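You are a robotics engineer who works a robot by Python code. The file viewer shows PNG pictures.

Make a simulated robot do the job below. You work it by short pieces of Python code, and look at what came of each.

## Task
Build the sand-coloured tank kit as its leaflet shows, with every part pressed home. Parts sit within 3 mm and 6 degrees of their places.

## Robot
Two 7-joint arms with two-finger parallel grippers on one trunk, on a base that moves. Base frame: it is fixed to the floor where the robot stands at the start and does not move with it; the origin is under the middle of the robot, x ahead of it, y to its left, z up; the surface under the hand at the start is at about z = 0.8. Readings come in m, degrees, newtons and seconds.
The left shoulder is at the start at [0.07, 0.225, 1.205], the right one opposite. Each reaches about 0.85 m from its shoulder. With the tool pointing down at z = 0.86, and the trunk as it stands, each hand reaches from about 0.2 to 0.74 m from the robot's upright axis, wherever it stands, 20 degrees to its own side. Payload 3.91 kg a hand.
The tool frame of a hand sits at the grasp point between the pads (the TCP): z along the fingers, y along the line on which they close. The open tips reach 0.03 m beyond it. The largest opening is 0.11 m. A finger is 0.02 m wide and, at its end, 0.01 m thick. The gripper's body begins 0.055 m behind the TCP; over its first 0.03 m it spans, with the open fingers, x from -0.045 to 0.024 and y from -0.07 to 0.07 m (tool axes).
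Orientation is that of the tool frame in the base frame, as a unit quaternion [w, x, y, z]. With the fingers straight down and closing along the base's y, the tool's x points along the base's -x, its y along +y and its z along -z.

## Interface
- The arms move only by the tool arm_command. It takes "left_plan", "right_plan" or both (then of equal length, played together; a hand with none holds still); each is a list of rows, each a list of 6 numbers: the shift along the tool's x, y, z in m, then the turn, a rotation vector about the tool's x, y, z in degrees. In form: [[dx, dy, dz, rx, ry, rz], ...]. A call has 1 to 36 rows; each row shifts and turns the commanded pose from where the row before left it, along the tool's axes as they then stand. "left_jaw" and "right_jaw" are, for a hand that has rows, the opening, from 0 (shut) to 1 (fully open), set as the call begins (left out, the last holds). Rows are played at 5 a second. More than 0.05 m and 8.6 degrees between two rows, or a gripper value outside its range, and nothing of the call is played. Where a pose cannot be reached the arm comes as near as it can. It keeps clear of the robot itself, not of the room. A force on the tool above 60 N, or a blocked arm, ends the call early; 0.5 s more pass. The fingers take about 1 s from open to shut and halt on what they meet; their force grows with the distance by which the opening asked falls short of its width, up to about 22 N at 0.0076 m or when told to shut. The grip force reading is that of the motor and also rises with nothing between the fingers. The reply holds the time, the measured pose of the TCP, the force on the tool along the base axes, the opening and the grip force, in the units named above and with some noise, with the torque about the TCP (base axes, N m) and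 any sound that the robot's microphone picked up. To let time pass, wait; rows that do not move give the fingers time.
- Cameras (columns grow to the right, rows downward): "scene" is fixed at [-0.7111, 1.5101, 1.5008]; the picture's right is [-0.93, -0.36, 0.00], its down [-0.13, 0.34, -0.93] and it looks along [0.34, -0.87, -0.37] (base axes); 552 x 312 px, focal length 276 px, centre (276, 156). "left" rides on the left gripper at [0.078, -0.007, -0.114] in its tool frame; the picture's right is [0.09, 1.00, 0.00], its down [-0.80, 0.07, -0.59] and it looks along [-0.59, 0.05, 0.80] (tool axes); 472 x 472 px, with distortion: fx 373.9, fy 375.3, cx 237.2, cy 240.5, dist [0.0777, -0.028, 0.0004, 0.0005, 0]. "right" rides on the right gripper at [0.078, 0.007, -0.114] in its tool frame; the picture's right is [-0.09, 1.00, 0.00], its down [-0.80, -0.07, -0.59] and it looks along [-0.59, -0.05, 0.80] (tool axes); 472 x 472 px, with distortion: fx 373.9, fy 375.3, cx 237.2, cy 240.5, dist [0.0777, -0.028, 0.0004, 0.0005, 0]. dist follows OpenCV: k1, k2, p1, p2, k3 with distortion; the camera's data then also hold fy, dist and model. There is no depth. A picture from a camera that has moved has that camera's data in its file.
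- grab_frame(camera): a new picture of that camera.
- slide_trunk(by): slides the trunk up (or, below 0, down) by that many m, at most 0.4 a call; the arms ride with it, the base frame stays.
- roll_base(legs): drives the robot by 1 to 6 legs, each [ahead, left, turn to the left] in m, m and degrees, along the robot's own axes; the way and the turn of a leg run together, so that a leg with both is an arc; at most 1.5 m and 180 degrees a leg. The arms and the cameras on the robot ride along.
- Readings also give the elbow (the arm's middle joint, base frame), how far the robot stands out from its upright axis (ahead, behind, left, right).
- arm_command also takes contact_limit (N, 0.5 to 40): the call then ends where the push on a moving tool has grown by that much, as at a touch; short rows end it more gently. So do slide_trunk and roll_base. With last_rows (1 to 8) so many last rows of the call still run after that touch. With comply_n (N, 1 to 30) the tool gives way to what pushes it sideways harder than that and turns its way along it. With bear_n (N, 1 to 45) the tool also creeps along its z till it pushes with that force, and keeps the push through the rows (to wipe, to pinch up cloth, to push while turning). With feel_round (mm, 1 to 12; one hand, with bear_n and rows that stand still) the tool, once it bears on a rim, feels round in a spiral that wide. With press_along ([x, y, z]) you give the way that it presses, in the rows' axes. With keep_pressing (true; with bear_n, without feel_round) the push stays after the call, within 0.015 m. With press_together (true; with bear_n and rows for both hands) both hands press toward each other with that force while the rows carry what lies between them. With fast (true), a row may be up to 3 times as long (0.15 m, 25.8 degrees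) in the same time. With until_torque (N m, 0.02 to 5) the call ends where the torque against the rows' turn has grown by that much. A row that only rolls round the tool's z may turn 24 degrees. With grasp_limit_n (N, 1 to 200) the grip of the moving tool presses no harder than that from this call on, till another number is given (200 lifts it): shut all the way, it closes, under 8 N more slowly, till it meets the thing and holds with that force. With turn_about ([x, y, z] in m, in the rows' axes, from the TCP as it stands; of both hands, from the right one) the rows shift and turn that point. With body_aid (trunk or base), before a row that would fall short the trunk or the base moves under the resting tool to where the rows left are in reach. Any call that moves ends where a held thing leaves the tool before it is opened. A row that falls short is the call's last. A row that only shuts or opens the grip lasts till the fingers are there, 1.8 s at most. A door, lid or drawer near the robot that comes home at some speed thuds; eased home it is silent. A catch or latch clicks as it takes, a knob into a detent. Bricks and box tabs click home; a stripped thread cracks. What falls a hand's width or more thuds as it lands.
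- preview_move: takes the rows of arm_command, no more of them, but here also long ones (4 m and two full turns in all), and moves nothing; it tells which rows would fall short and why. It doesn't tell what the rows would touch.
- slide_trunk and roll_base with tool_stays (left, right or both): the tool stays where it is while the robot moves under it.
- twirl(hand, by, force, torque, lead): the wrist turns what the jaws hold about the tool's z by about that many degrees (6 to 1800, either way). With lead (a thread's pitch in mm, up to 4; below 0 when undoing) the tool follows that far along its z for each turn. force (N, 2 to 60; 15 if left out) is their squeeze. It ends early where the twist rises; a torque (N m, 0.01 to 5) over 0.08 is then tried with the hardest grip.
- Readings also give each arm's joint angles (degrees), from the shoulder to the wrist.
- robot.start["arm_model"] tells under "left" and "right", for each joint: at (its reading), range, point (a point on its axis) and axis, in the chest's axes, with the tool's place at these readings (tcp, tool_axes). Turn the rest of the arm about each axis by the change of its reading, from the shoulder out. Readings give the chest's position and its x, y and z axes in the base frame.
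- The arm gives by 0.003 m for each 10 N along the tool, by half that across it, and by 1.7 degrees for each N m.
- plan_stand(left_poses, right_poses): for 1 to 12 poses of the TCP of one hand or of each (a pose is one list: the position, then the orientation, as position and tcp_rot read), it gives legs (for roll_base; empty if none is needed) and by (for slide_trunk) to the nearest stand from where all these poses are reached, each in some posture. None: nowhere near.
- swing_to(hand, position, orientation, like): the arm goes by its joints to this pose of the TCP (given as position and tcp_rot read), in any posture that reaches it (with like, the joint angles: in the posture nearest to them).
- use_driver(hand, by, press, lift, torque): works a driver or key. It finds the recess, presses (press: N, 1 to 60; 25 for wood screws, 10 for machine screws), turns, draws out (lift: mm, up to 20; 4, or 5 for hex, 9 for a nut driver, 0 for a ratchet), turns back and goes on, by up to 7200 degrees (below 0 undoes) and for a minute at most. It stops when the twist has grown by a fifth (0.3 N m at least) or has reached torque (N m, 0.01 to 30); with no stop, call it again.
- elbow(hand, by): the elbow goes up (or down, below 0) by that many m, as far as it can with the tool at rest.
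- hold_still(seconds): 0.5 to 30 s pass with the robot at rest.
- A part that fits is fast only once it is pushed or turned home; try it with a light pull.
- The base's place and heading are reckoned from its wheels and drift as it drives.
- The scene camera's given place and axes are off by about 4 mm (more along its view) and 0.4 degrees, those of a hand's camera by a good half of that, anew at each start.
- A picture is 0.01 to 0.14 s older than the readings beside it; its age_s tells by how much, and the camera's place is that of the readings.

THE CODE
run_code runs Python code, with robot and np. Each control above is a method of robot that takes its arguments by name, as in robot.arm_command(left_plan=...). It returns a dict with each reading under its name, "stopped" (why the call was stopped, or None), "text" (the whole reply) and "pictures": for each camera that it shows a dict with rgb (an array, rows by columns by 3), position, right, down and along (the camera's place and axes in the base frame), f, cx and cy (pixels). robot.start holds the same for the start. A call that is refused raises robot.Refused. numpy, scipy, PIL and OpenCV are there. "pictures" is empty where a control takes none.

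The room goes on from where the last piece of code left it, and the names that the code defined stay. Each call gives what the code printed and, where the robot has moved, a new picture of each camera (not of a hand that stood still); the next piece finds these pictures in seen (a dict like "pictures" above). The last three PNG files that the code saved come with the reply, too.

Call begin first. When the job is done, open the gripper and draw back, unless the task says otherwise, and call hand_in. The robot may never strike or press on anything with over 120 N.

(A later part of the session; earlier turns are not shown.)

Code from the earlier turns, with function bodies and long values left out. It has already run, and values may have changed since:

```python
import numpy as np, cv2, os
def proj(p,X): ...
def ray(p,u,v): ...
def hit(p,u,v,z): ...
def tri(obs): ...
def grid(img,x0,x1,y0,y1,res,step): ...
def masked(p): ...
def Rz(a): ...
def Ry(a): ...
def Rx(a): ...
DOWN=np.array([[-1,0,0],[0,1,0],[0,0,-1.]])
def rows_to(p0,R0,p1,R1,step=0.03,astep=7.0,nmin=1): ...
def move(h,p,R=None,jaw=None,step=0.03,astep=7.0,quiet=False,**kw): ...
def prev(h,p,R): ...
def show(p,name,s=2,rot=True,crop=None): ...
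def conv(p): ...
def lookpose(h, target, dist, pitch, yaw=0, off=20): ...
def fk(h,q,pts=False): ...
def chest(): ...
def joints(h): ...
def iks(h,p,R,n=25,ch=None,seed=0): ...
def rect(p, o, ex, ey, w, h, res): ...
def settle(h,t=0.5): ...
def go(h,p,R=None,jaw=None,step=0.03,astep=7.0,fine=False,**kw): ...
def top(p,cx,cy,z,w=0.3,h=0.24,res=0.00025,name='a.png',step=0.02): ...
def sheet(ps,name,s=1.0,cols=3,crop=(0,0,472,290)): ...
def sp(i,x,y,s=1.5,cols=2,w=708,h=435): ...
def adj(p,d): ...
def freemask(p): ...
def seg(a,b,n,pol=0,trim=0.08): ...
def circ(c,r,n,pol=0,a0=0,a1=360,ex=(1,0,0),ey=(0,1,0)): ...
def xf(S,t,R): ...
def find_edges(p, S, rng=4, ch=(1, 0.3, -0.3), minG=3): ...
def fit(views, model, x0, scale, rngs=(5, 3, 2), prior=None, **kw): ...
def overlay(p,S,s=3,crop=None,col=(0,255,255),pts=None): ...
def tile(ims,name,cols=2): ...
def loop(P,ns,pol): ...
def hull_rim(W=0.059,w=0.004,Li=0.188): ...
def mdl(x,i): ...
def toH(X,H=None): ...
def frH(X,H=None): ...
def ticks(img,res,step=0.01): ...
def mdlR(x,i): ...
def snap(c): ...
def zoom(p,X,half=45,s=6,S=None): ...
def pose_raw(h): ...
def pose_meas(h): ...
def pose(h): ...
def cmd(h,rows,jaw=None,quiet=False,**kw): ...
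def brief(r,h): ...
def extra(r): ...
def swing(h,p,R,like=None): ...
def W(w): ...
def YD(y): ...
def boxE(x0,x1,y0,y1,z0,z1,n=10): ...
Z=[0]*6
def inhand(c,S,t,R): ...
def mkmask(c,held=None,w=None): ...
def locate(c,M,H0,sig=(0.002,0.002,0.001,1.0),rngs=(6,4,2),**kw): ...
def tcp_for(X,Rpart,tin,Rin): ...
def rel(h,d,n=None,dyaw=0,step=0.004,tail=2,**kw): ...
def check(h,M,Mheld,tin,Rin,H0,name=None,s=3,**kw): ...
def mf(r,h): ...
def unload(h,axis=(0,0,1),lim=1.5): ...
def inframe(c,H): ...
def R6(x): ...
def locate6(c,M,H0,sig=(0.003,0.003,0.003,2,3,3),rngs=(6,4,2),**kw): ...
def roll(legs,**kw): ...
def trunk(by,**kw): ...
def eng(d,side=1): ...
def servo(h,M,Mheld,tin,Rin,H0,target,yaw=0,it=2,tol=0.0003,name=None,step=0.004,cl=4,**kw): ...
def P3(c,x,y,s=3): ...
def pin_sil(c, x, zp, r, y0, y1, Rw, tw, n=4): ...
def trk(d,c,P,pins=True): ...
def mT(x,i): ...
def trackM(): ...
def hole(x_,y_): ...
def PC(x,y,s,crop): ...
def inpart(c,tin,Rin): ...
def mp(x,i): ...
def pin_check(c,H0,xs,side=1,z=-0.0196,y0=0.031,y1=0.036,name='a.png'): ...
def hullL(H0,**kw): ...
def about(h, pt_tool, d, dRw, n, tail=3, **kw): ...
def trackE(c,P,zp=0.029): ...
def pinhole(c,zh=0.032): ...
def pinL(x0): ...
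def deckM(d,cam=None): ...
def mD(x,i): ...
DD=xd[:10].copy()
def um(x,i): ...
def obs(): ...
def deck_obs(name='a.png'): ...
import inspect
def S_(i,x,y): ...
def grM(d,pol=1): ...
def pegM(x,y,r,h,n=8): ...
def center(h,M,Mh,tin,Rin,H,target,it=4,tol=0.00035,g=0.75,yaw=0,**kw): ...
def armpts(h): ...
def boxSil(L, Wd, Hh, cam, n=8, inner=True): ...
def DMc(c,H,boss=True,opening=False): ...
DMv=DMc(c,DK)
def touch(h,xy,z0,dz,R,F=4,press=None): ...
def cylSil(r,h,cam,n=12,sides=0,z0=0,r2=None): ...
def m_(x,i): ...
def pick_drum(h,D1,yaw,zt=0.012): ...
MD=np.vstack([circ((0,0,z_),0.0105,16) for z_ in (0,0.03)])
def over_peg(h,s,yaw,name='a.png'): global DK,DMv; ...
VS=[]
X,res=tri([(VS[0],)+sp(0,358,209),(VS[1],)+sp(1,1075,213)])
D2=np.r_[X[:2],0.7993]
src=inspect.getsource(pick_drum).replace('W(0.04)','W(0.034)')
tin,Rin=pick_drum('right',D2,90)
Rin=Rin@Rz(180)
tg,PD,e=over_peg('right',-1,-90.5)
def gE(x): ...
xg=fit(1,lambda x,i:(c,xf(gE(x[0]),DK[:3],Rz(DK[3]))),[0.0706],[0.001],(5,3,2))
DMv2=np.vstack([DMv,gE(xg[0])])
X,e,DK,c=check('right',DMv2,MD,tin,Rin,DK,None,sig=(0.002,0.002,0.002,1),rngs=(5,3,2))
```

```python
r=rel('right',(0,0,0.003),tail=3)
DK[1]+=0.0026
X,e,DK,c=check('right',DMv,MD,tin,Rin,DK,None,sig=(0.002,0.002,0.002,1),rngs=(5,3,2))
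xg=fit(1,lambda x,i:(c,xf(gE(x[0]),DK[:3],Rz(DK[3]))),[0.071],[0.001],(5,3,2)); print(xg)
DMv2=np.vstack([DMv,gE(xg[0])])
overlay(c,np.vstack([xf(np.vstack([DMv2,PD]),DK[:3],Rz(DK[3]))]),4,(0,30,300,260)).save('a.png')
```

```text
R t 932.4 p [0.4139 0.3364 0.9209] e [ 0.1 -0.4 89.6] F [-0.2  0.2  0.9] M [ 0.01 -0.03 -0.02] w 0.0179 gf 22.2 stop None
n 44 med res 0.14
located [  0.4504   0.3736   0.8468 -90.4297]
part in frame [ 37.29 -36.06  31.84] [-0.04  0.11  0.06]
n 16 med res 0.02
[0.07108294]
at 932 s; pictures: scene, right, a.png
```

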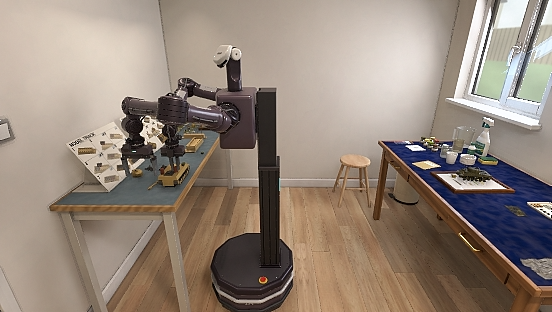

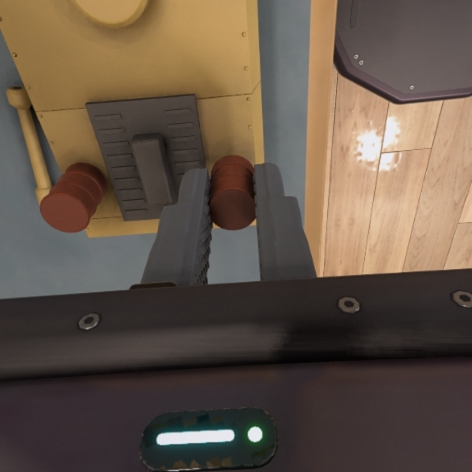

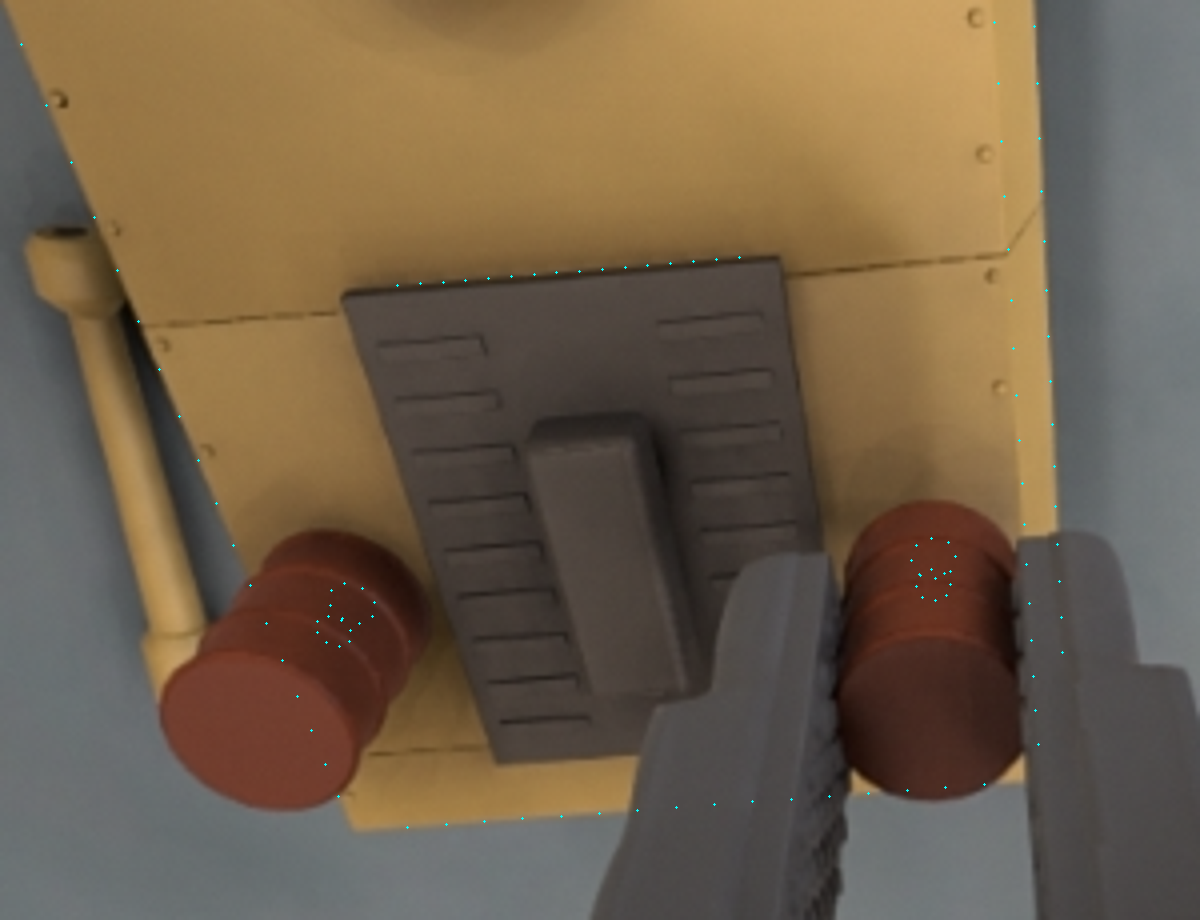

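```python
X,e,DK,c=center('right',DMv2,MD,tin,Rin,DK,tg+[0,0,0.011],it=4,sig=(0.002,0.002,0.002,1),rngs=(5,3,2))
r=rel('right',(0,0,-0.0125),step=0.001,contact_limit=3)
X,e,DK,c=check('right',DMv2,MD,tin,Rin,DK,None,sig=(0.002,0.002,0.002,1),rngs=(5,3,2))
overlay(c,np.vstack([xf(np.vstack([DMv2,PD]),DK[:3],Rz(DK[3]))]),4,(0,30,300,260)).save('a.png')
```

```text
n 60 med res 0.07
located [  0.4504   0.3736   0.8467 -90.4165]
part in frame [ 37.28 -36.05  31.84] [-0.04  0.11  0.05]
R t 933.4 p [0.4137 0.339  0.9208] e [ 0.1 -0.5 89.6] F [-0.3  0.1 -0.2] M [0.02 0.03 0.  ] w 0.0179 gf 21.4 stop None
n 60 med res 0.13
located [  0.4505   0.3751   0.8471 -90.3392]
part in frame [ 35.03 -36.79  31.54] [-0.05  0.18 -0.  ]
R t 934.4 p [0.4144 0.3391 0.9209] e [ 0.1 -0.5 89.6] F [-0.5  0.3  0.5] M [-0.04 -0.01  0.03] w 0.0179 gf 22.1 stop None
n 59 med res 0.15
located [  0.4501   0.3739   0.8473 -90.3643]
part in frame [ 35.11 -35.63  32.22] [-0.12  0.12 -0.  ]
R t 935.4 p [0.4145 0.3396 0.9211] e [ 0.1 -0.4 89.6] F [ 0.3  0.5 -0.1] M [ 0.02 -0.01  0.  ] w 0.0179 gf 22.2 stop None
n 61 med res 0.12
located [  0.4522   0.3752   0.8464 -90.4556]
part in frame [ 34.13 -35.69  32.44] [-0.07  0.07  0.06]
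R t 937.0 p [0.4144 0.3391 0.92  ] e [ 0.1 -0.5 89.6] F [-0.7  0.5  0.7] M [0.02 0.02 0.  ] w 0.0179 gf 21.9 stop None
n 58 med res 0.12
located [  0.4519   0.374    0.8478 -90.4006]
part in frame [ 35.18 -35.99  30.67] [-0.04  0.26  0.  ]
R t 939.9 p [0.4139 0.3391 0.9102] e [ 0.1 -0.5 89.6] F [ 0.9  0.3 -0.7] M [-0.02 -0.02 -0.01] w 0.0179 gf 22.5 stop stopped in row 12 (right hand): the force on the tool changed by as much as was asked; the commanded pose now lies on the row's line, as far along as the tool got
   > heard: snap
   > stopped in row 12 (right hand): the force on the tool changed by as much as was asked; the commanded pose now lies on the row's line, as far along as the tool got
n 57 med res 0.14
located [  0.4506   0.374    0.8481 -90.5042]
part in frame [ 34.73 -35.83  20.94] [-0.02  0.22  0.06]
at 940 s; pictures: scene, right, a.png
```

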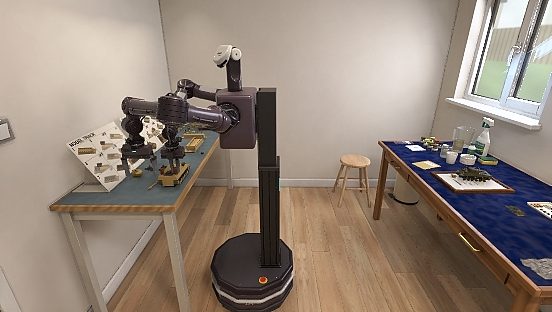

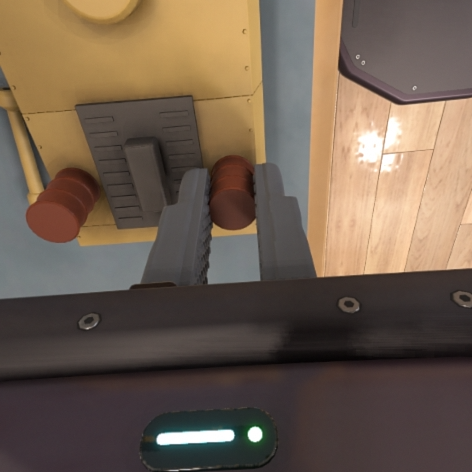

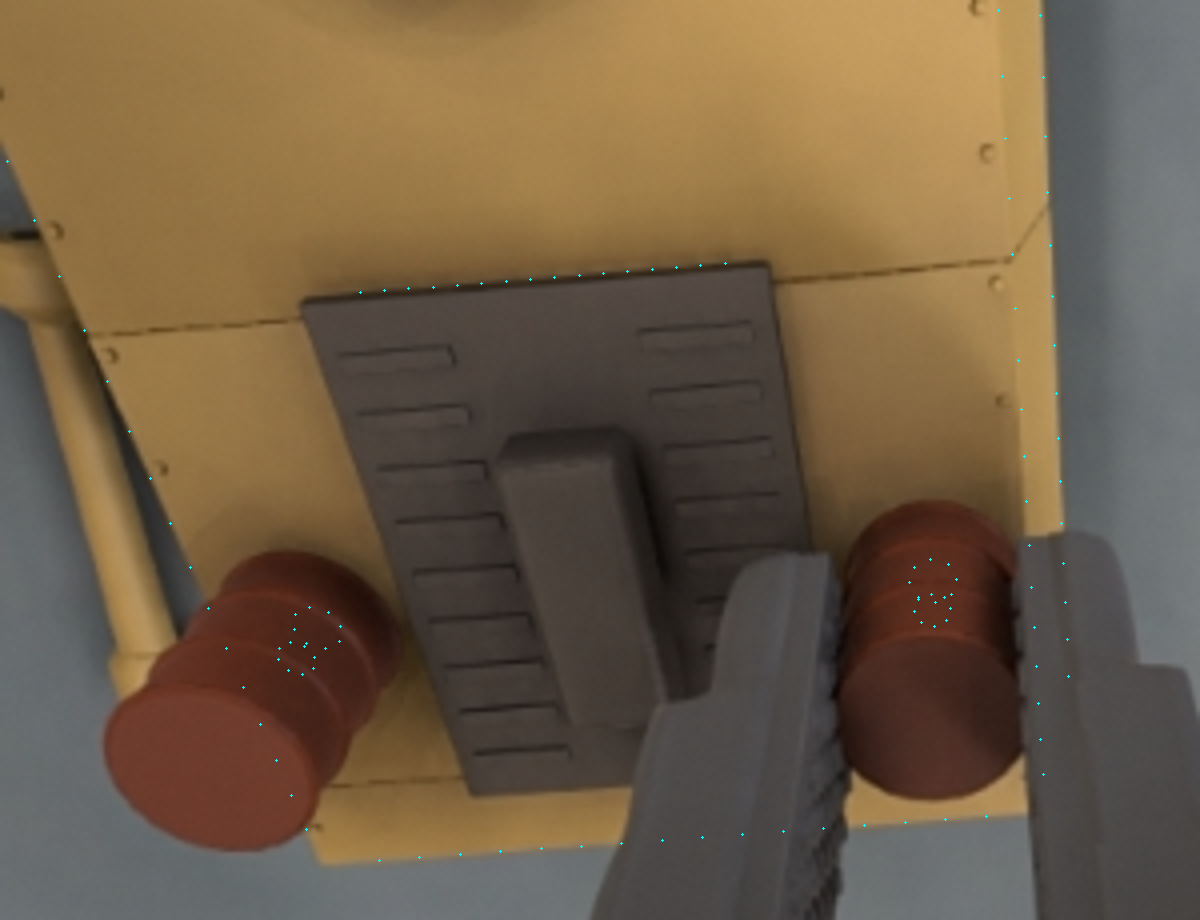

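```python
r=cmd('right',[Z]*8,bear_n=8)
r=unload('right')
r=cmd('right',[Z]*5,jaw=W(0.032))
r=rel('right',(0,0,0.06),step=0.008,contact_limit=5)
r=go('right',np.array([0.42,-0.02,1.02]),YD(90),jaw=1)
VT=[]
for tgt,yaw,pitch,dist,off in [((0.655,0.265,0.82),-90,0,0.22,20),((0.655,0.265,0.82),-15,15,0.22,18),((0.655,0.265,0.82),-165,0,0.23,12)]:
    p,R=lookpose('left',tgt,dist,pitch,yaw,off=off)
    print(np.round(p,3))
    if yaw<-150: break
    r=go('left',np.r_[p[:2],max(p[2],0.98)],R,jaw=1)
    if p[2]<0.98: r=go('left',p,R,contact_limit=6)
    VT.append(snap('left'))
sheet(VT,'a.png',1.5,2)
```

```text
R t 941.7 p [0.4142 0.3388 0.9098] e [-0.  -0.3 89.5] F [-0.5 -1.4  8.2] M [-0.04  0.    0.02] w 0.0179 gf 22.1 stop None
R t 943.5 p [0.4139 0.3389 0.9117] e [ 0.1 -0.3 89.6] F [ 0.   0.1 -0.5] M [0.01 0.01 0.04] w 0.0179 gf 22.0 stop None
R t 945.1 p [0.4137 0.3391 0.9091] e [ 0.1 -0.2 89.1] F [ 1.2 -0.3  0.9] M [ 0.   -0.02  0.02] w 0.0323 gf 0.1 stop None
R t 948.1 p [0.4141 0.3393 0.9697] e [ 0.1 -0.3 89.1] F [0.5 1.2 0.3] M [ 0.01 -0.03  0.04] w 0.0323 gf 0.1 stop None
R t 951.4 p [ 0.4215 -0.0185  1.0205] e [-0.2  0.  90. ] F [-0.1  0.3  0. ] M [-0.   -0.01  0.  ] w 0.1093 gf 0.1 stop None
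[0.662 0.262 0.913]
L t 955.7 p [0.661  0.2606 0.9793] e [  0.1   0.4 -89.7] F [-0.4  0.9  0.3] M [ 0.    0.01 -0.01] w 0.11 gf 0.1 stop None
L t 959.0 p [0.6625 0.2643 0.9133] e [  0.1  -0.1 -89.9] F [ 0.6  0.1 -0.1] M [-0.02 -0.03  0.  ] w 0.11 gf 0.1 stop None
[0.642 0.276 0.915]
L t 962.5 p [0.6431 0.2753 0.9803] e [ -0.3 -14.8 -15.2] F [ 0.2  0.6 -0.1] M [ 0.01 -0.    0.01] w 0.11 gf 0.0 stop None
L t 965.6 p [0.6417 0.2762 0.9147] e [ -0.1 -15.  -14.9] F [-0.2  0.2  0. ] M [-0.02  0.02  0.01] w 0.11 gf 0.1 stop None
[0.628 0.25  0.931]
at 966 s; pictures: scene, right, left, a.png
```

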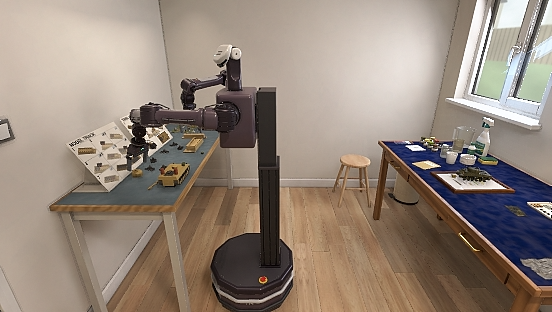

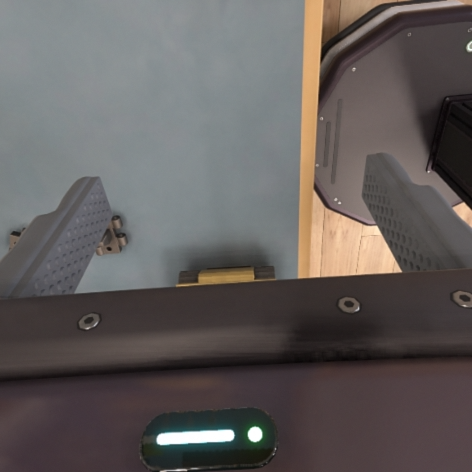

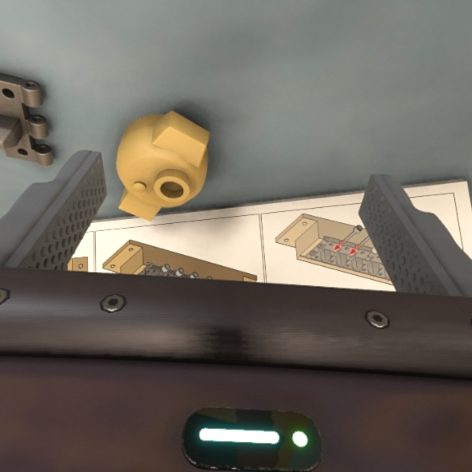

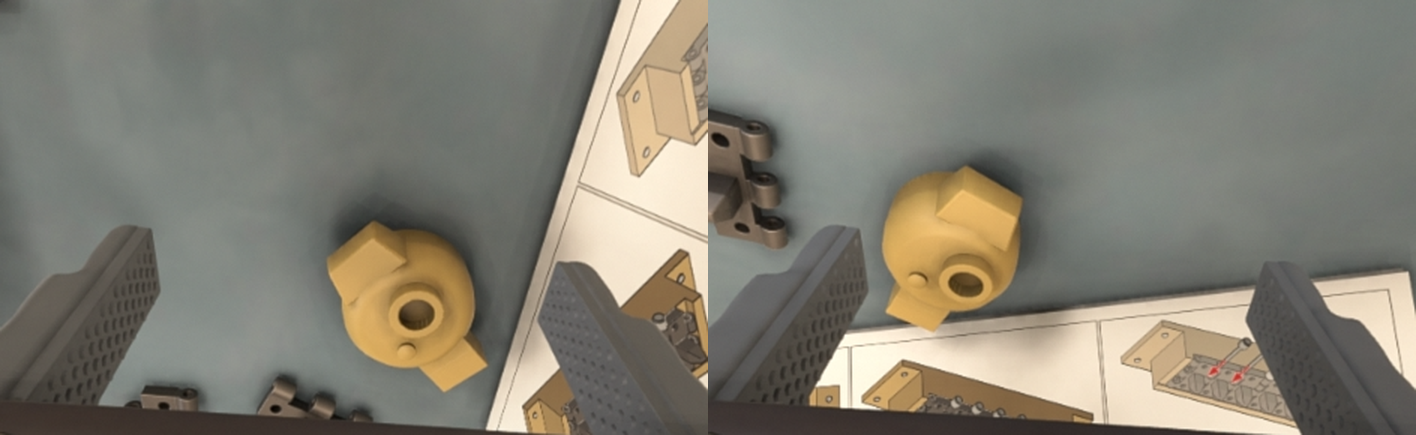

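```python
X,res=tri([(VT[0],)+sp(0,415,312),(VT[1],)+sp(1,965,281)]); print('cupola',X,res)
X2,res=tri([(VT[0],)+sp(0,446,392),(VT[1],)+sp(1,934,332)]); print('mantlet corner',X2,res)
TC=np.array([0.682,0.238,0.815])
for tgt,yaw,pitch,dist,off in [(TC,-135,10,0.23,18),(TC,-50,0,0.21,14),(TC,-50,38,0.21,18)]:
    p,R=lookpose('left',tgt,dist,pitch,yaw,off=off)
    print(np.round(p,3))
    r=go('left',np.r_[p[:2],max(p[2],0.95)],R,jaw=1,contact_limit=10) if False else go('left',np.r_[p[:2],max(p[2],0.95)],R,jaw=1)
    if p[2]<0.95: r=go('left',p,R,contact_limit=6)
    VT.append(snap('left'))
tile([zoom(c,TC,85,4) for c in VT[:4]],'a.png',2); zoom(VT[4],TC,85,5).save('b.png')
```

```text
cupola [0.69082465 0.22584173 0.83536987] [array([0.1, 0.6]), array([ 0.5, -0.4])]
mantlet corner [0.70351912 0.20732789 0.85438409] [array([-1.3, -7.4]), array([-5.,  5.])]
[0.695 0.241 0.919]
L t 969.4 p [0.681  0.2479 0.9428] e [   1.   -11.  -108.3] F [0.2 0.3 0.1] M [ 0.01 -0.03 -0.01] w 0.11 gf 0.1 stop None
   > left hand out of reach, approached as far as the arm can: row 15 (row 15: joint 3 at its end (1 is at the shoulder); short by 0.005 m and 7.0 degrees)
L t 969.9 p [0.6819 0.2488 0.9405] e [   1.3  -10.7 -110.4] F [-0.8 -0.7  0.7] M [-0.02  0.03  0.02] w 0.11 gf 0.1 stop None
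   > left hand out of reach, approached as far as the arm can: row 1 (row 1: joint 3 at its end (1 is at the shoulder); short by 0.006 m and 5.0 degrees)
[0.705 0.222 0.905]
L t 970.6 p [0.6826 0.2463 0.9413] e [   0.7  -10.4 -107.1] F [0.4 0.2 0.2] M [-0.02  0.02 -0.01] w 0.11 gf 0.1 stop None
   > left hand out of reach, approached as far as the arm can: row 1 (row 1: joint 3 at its end (1 is at the shoulder); short by 0.003 m and 3.0 degrees)
L t 971.4 p [0.6818 0.243  0.9382] e [ -0.   -9.9 -99.7] F [-0.8 -0.1 -0.5] M [ 0.03  0.01 -0.01] w 0.11 gf 0.2 stop None
   > left hand out of reach, approached as far as the arm can: row 2 (row 2: joint 3 at its end (1 is at the shoulder); short by 0.004 m and 3.0 degrees)
[0.66  0.275 0.891]
L t 974.4 p [0.6594 0.2751 0.9491] e [  0.  -37.9 -49.9] F [ 0.9 -0.2  0.8] M [-0.02  0.01 -0.02] w 0.11 gf 0.0 stop None
L t 977.4 p [0.6599 0.2744 0.8902] e [  0.  -38.  -49.9] F [ 0.  -0.5  0.6] M [ 0.01 -0.01  0.01] w 0.11 gf 0.1 stop None
at 977 s; pictures: scene, left, a.png, b.png
```

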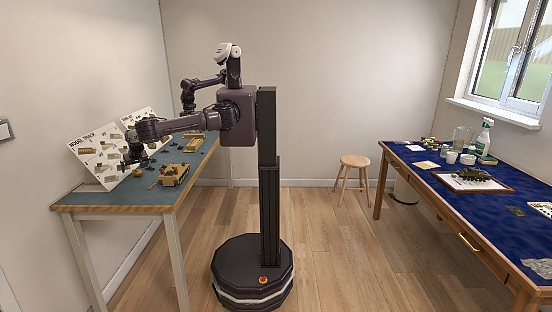

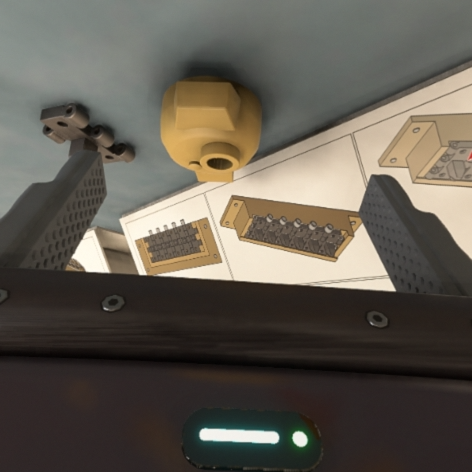

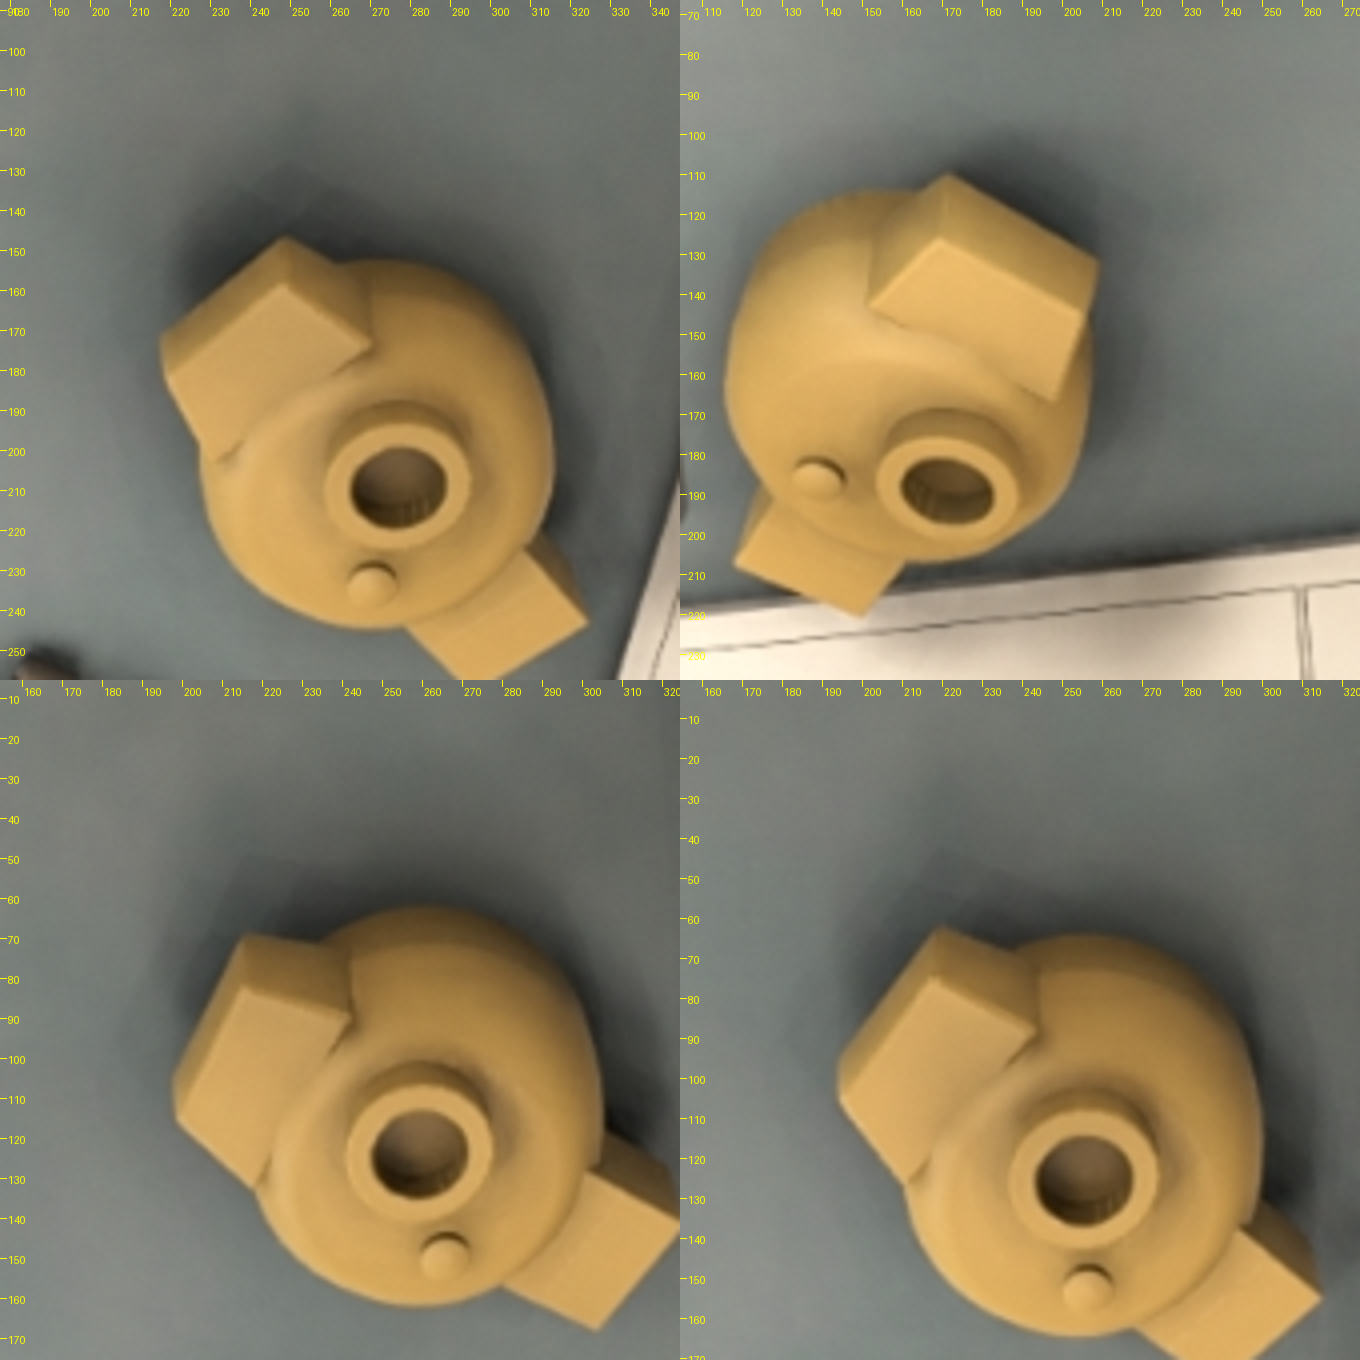

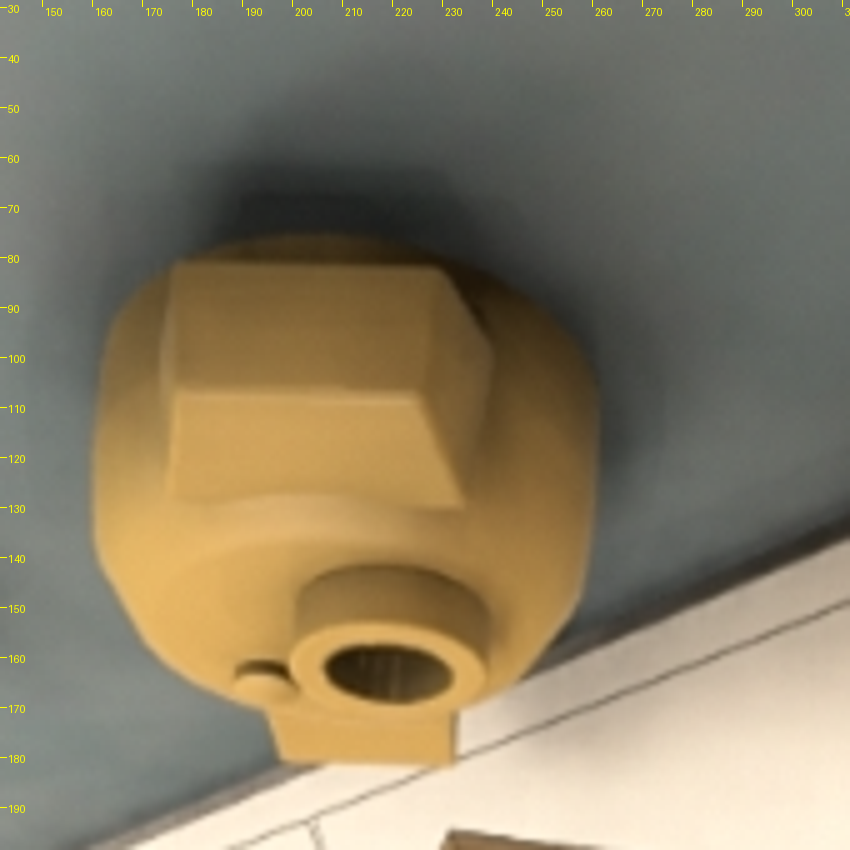

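```python
KP={'cup':[(277.25,208.75),(171.25,188),(259.5,123.5),(255.5,125),(219.2,163)],
'b+':[(248.25,158.25),(205,144.75),(215,82),(218,74.25),(225.4,107.4)],
'b-':[(218.75,181),(169.25,125.75),(198.75,115.25),(194.25,105),(177,106.6)],
'm+':[(324.5,243),(150,220.5),(325,140.75),(315,154.75),(232.4,181.8)],
'm-':[(297,261),(118,207.25),(303.75,168),None,(197.8,180.4)]}
PT={}
for k,v in KP.items():
    X,res=tri([(c,)+uv for c,uv in zip(VT,v) if uv]); PT[k]=X; print(k,np.round(X,4),np.round(np.abs(res).max(),1))
mm=(PT['m+']+PT['m-'])/2; bb=(PT['b+']+PT['b-'])/2; yawT=np.degrees(np.arctan2(*(mm-bb)[1::-1])); print(yawT,np.linalg.norm(mm-bb))
T0=np.r_[((mm+bb)/2)[:2],0.7993,yawT]
for k in PT: print(k,np.round(toH(PT[k],T0)*1000,1))
def turM(d,cam,base=True):
    Rb,cx,cy,zc,ri,xm,wm,zm,xb,wb,zb=d
    a=np.degrees(np.arctan2(cam[1],cam[0]))
    S=[circ((cx,cy,zc),ri,20,-1),seg((xm,-wm,zm),(xm,wm,zm),8,1),seg((xm,wm,zm),(xm-0.012,wm,zm),4,1),seg((xm-0.012,-wm,zm),(xm,-wm,zm),4,1),seg((xb,wb,zb),(xb,-wb,zb),8,1)]
    if base:
        B=circ((0,0,0),Rb,40,1,a-80,a+84)
        S.append(B)
    return np.vstack(S)
cams=[inframe(c,T0)['position'] for c in VT]
for c in VT: mkmask(c,w=0.11)
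q=lambda k:toH(PT[k],T0)
TD=np.array([0.0295,*q('cup'),0.0065,q('m+')[0],0.011,q('m+')[2],q('b+')[0],0.013,q('b+')[2]])
tile([zoom(c,T0[:3]+[0,0,0.02],75,4.5,xf(turM(TD,cams[i]),T0[:3],Rz(T0[3]))) for i,c in enumerate([VT[0],VT[1],VT[2],VT[3],VT[4]]) if i!=3],'a.png',2)
```

```text
cup [0.6906 0.2254 0.8361] 1.8
b+ [0.6708 0.2507 0.8239] 2.0
b- [0.6547 0.2343 0.8244] 1.9
m+ [0.7282 0.1954 0.8258] 1.9
m- [0.7124 0.178  0.8251] 1.7
-44.109196414891855 0.08014768637177713
cup [-8.1  7.  36.8]
b+ [-40.   11.5  24.6]
b- [-40.1 -11.5  25.1]
m+ [39.7 11.8 26.5]
m- [ 40.4 -11.8  25.8]
at 977 s; pictures: a.png
```

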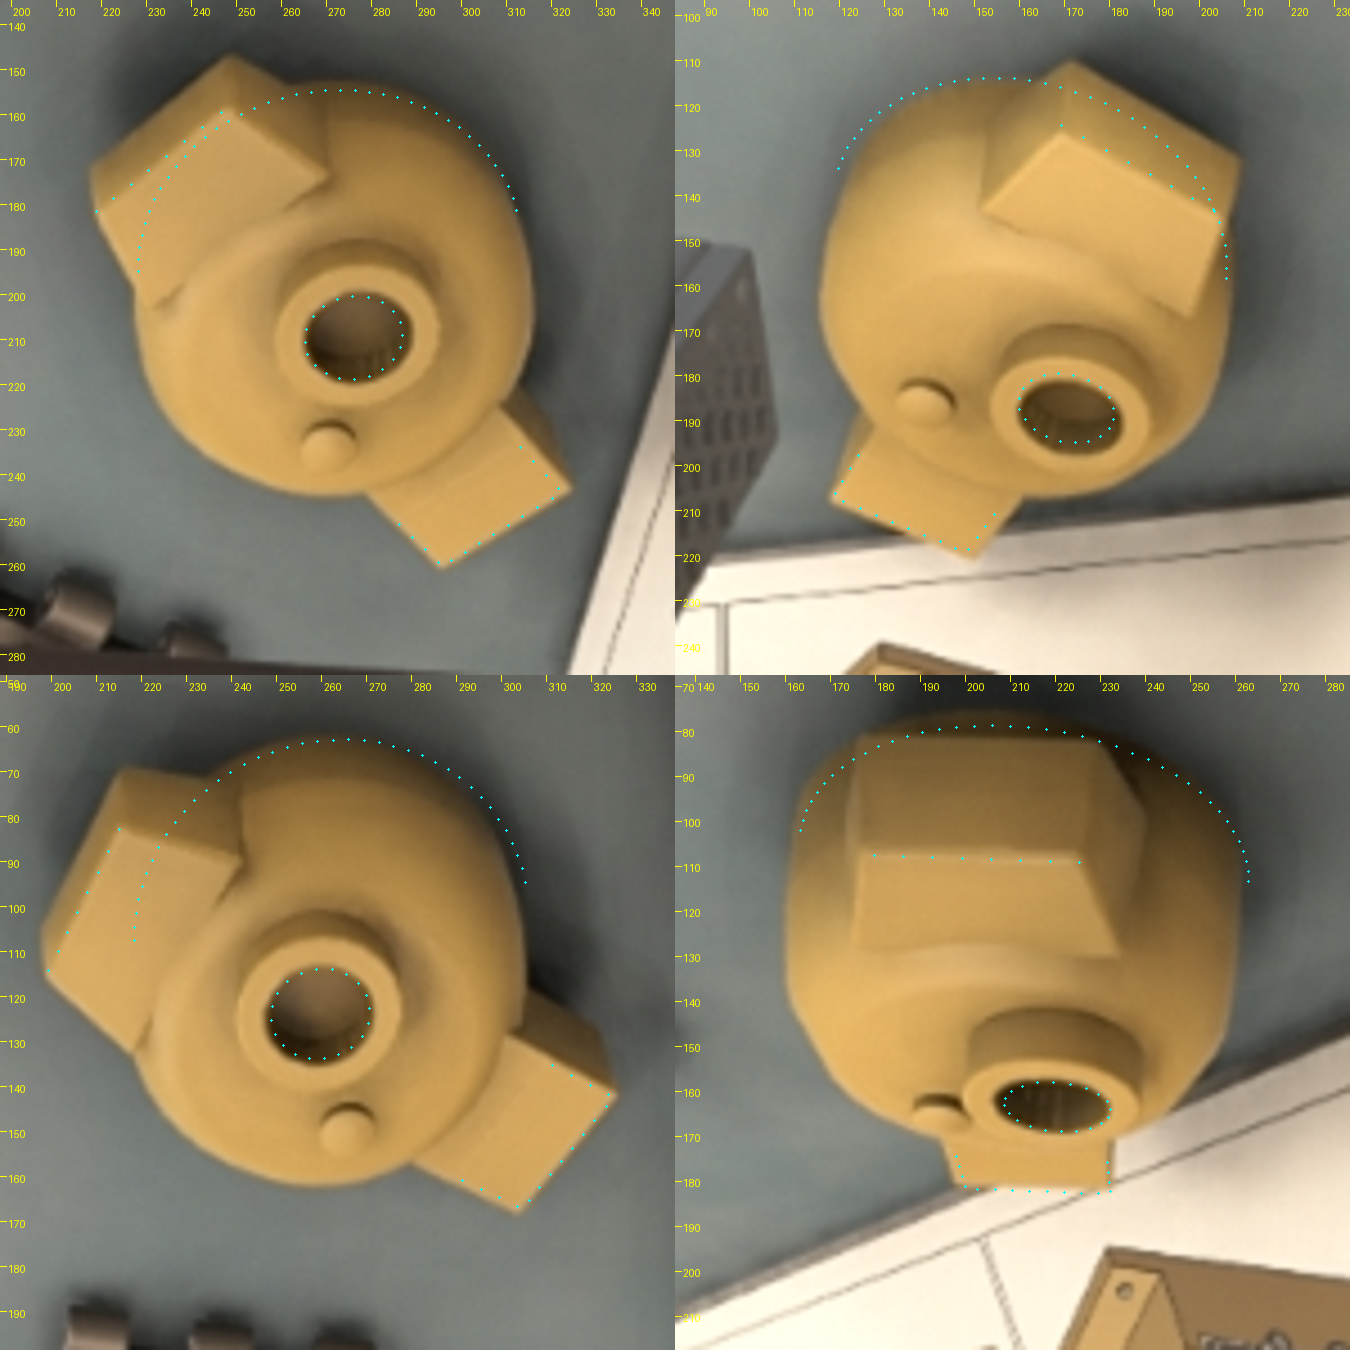

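```python
from scipy.spatial import ConvexHull
def turAll(d):
    Rb,z1,R2,z2,R3,z3,cx,cy,zc,ri,xm,wm,zm,xb,wb,zb=d
    body=np.vstack([circ((0,0,z_),r_,72,1) for r_,z_ in ((Rb,0),(Rb,z1),(R2,z2),(R3,z3))])
    rest=np.vstack([circ((cx,cy,zc),ri,20,-1),seg((xm,-wm,zm),(xm,wm,zm),8,1),seg((xm,wm,zm),(xm-0.012,wm,zm),4,1),seg((xm-0.012,-wm,zm),(xm,-wm,zm),4,1),seg((xb,wb,zb),(xb,-wb,zb),8,1)])
    return np.vstack([body,rest])
def turSel(c,d,t,R):
    S=turAll(d); uv=proj(c,xf(S,t,R)[:288,:3]); k=np.zeros(len(S),bool); k[ConvexHull(uv).vertices]=True; k[288:]=True
    Rb,z1,R2,z2,R3,z3,cx,cy,zc,ri,xm,wm,zm,xb,wb,zb=d
    for P in ([(x_,s*w_,z_) for x_,w_ in ((xb-0.002,wb+0.002),(-0.022,0.017)) for s in (-1,1) for z_ in (0.007,zb)],[(x_,s*wm,z_) for x_ in (0.02,xm) for s in (-1,1) for z_ in (0.005,zm)],[(cx+0.011*np.cos(a),cy+0.011*np.sin(a),zc) for a in np.arange(0,6.2,0.5)]):
        hull=cv2.convexHull(proj(c,np.array(P)@R.T+t).astype(np.float32))
        k[:288]&=np.array([cv2.pointPolygonTest(hull,(float(a),float(b)),True)<-3 for a,b in uv])
    return k
TD=np.array([0.0295,0.010,0.025,0.025,0.019,0.030,-0.0081,0.007,0.0368,0.007,0.040,0.0118,0.026,-0.040,0.0115,0.025])
x=np.r_[T0[:2],T0[3],TD,np.zeros(12)]
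for it in range(2):
    def PO(x,i): return np.r_[x[:2],0.7993]+np.r_[0,0,0,x[19:31]].reshape(5,3)[i],Rz(x[2])
    KS=[turSel(c,x[3:19],*PO(x,i)) for i,c in enumerate(VT)]
    m_=lambda x,i:(VT[i],xf(turAll(x[3:19])[KS[i]],*PO(x,i)))
    x=fit(5,m_,x,[.001,.001,.3]+[.001]*28,(5,3,2),prior=lambda x:np.r_[x[19:]/0.001*0.6,(x[3:19]-TD)/0.003*0.3],ch=(1,0.3,-0.9))
    print(np.round(x[:3],4),np.round(x[3:]*1000,1))
TD=x[3:19].copy(); T0=np.r_[x[:2]+x[19:31].reshape(4,3)[:,:2].sum(0)/5,0.7993,x[2]]
tile([zoom(VT[i],T0[:3]+[0,0,0.02],75,4.5,m_(x,i)[1]) for i in (0,1,2,4)],'a.png',2)
```

```text
n 458 med res 0.13
[  0.6905   0.2164 -44.6206] [ 29.   16.4  26.1  25.2  22.5  29.6  -6.    7.   37.    7.1  42.8  12.   25.5 -38.3  11.6  24.7   0.6   0.1   0.5  -0.8  -0.7  -0.6  -0.8  -1.7   0.2  -0.8
  -1.1  -0.7]
n 463 med res 0.13
[  0.6905   0.2165 -44.5553] [ 28.9  18.1  27.2  23.4  22.9  29.6  -6.1   7.1  37.4   7.1  42.6  12.   25.9 -38.4  11.7  25.    0.6  -0.1   0.2  -0.7  -0.6  -0.5  -0.8  -1.7   0.2  -0.8
  -1.3  -1. ]
at 977 s; pictures: a.png
```

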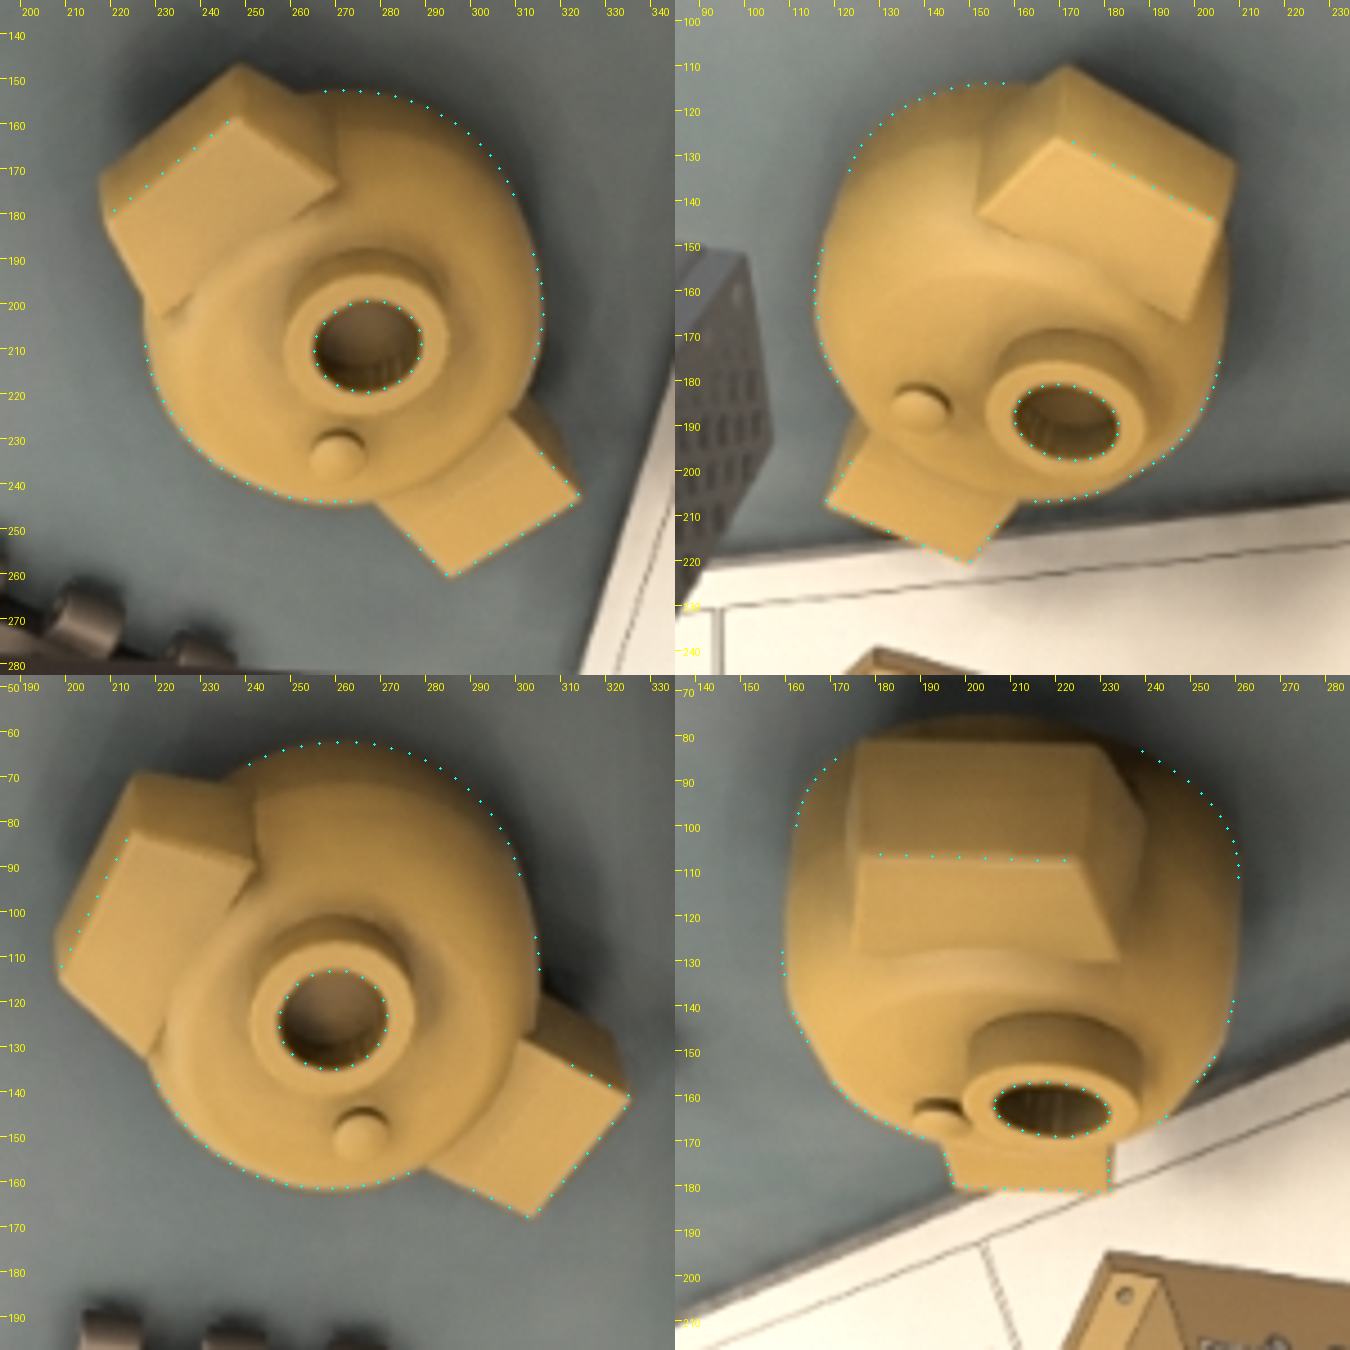

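```python
def turV(c,H): return turAll(TD)[turSel(c,TD,H[:3],Rz(H[3]))]
RT=YD(T0[3])
r=go('left',np.array([0.665,0.25,0.93]),Rz(-48)@Ry(-15)@DOWN,jaw=W(0.076))
r=go('left',np.r_[T0[:2],0.90],RT,step=0.015)
r=go('left',np.r_[T0[:2],0.875],RT,step=0.008,contact_limit=5,fine=True)
c=snap('left'); mkmask(c); H=locate(c,turV(c,T0),T0,sig=(0.003,0.003,0.0007,1),ch=(1,0.3,-0.9)); d=H[:3]-c['tp']; print(np.round(d*1000,2))
r=rel('left',(d[0],d[1],-0.005),dyaw=H[3]-T0[3],step=0.003,contact_limit=4)
r=rel('left',(0,0,0.8335-pose('left')[0][2]),step=0.004,contact_limit=4)
c=snap('left'); mkmask(c); M=turV(c,H); H=locate(c,M,H,sig=(0.003,0.003,0.0007,1),ch=(1,0.3,-0.9)); d=H[:3]-c['tp']; print(np.round(d*1000,2))
overlay(c,xf(M,H[:3],Rz(H[3])),3).save('a.png')
```

```text
L t 978.9 p [0.6648 0.2495 0.9296] e [  0.  -15.1 -48.1] F [ 0.5  0.9 -0.1] M [ 0.03 -0.01  0.01] w 0.0759 gf 0.0 stop None
L t 982.0 p [0.6899 0.2209 0.9035] e [ -0.3  -2.5 -45. ] F [-0.1  1.   0.1] M [-0.03  0.03 -0.02] w 0.0759 gf 0.1 stop None
   > left hand out of reach, approached as far as the arm can: row 4 (row 4: the arm would meet the robot's body; short by 0.008 m and 2.0 degrees)
L t 982.7 p [0.6898 0.2197 0.9019] e [ -0.1  -2.5 -45.1] F [-0.3  0.2  0.3] M [0.02 0.02 0.05] w 0.0759 gf 0.1 stop None
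   > left hand out of reach, approached as far as the arm can: row 1 (row 1: the arm would meet the robot's body; short by 0.004 m and 0.0 degrees)
n 94 med res 0.13
located [  0.6891   0.2161   0.7997 -44.3987]
[   0.08   -3.35 -102.89]
L t 984.1 p [0.6883 0.219  0.8995] e [ -0.2  -2.5 -45.1] F [0.2 0.3 0.6] M [ 0.01  0.02 -0.01] w 0.0759 gf 0.1 stop None
L t 984.6 p [0.6883 0.2189 0.8996] e [ -0.2  -2.5 -45.1] F [ 0.7 -0.2  0.3] M [ 0.   -0.02 -0.01] w 0.0759 gf 0.1 stop None
   > left hand out of reach, approached as far as the arm can: row 1 (row 1: the arm would meet the robot's body; short by 0.003 m and 0.0 degrees)
n 94 med res 0.12
located [  0.6886   0.2169   0.799  -44.3341]
[   0.03   -2.41 -101.23]
at 985 s; pictures: scene, left, a.png
```

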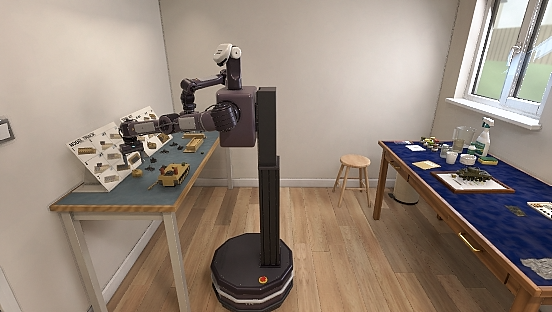

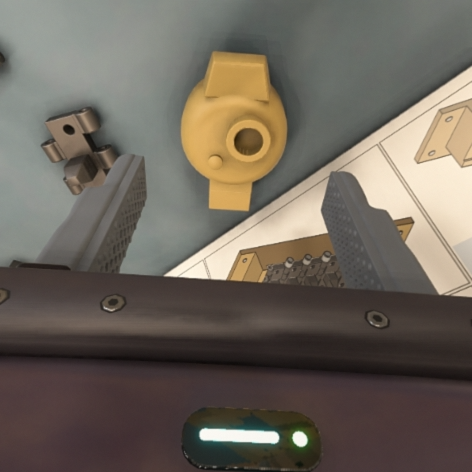

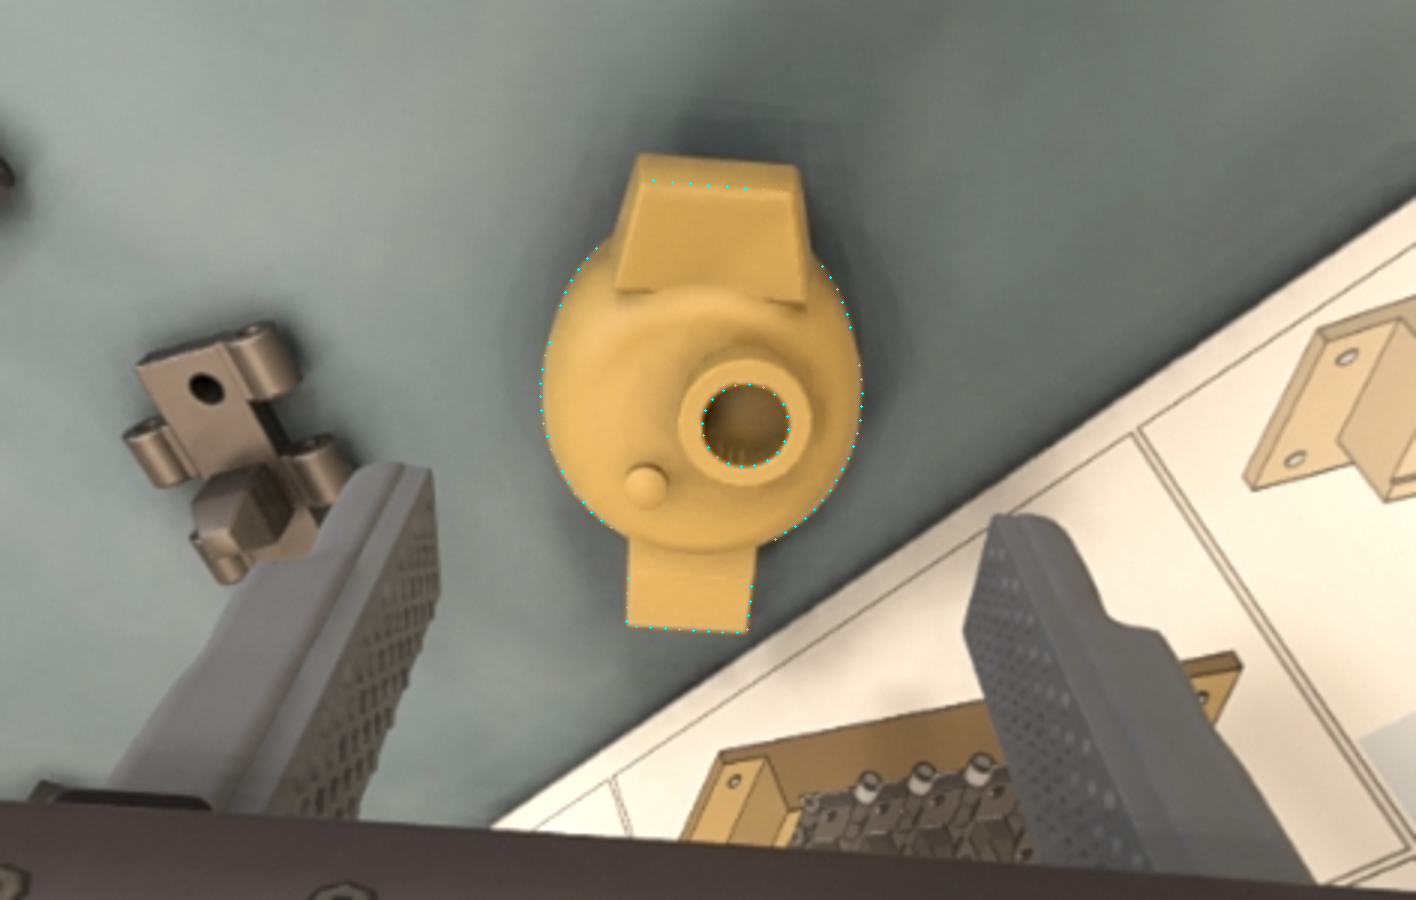

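```python
r=roll([[0.02,-0.2,0]],tool_stays='left'); brief(r,'left'); print(joints('left'),armpts('left')[3])
r=prev('left',np.r_[T0[:2],0.8335],RT)
```

```text
base [0.039 0.141 0.   ] -0.8999999999999986 None
   > cut short: leg 1
L t 988.1 p [0.6868 0.2206 0.8999] e [ -0.   -2.6 -44.7] F [-0.1 -1.1 -0.3] M [-0.03 -0.01 -0.03] w 0.0759 gf 0.0 stop None
[ 66.5  -4.2  -5.8  25.4 -86.1 -84.6  48.2] [0.398 0.333 1.107]
every row is in reach
at 988 s; pictures: scene, right
```

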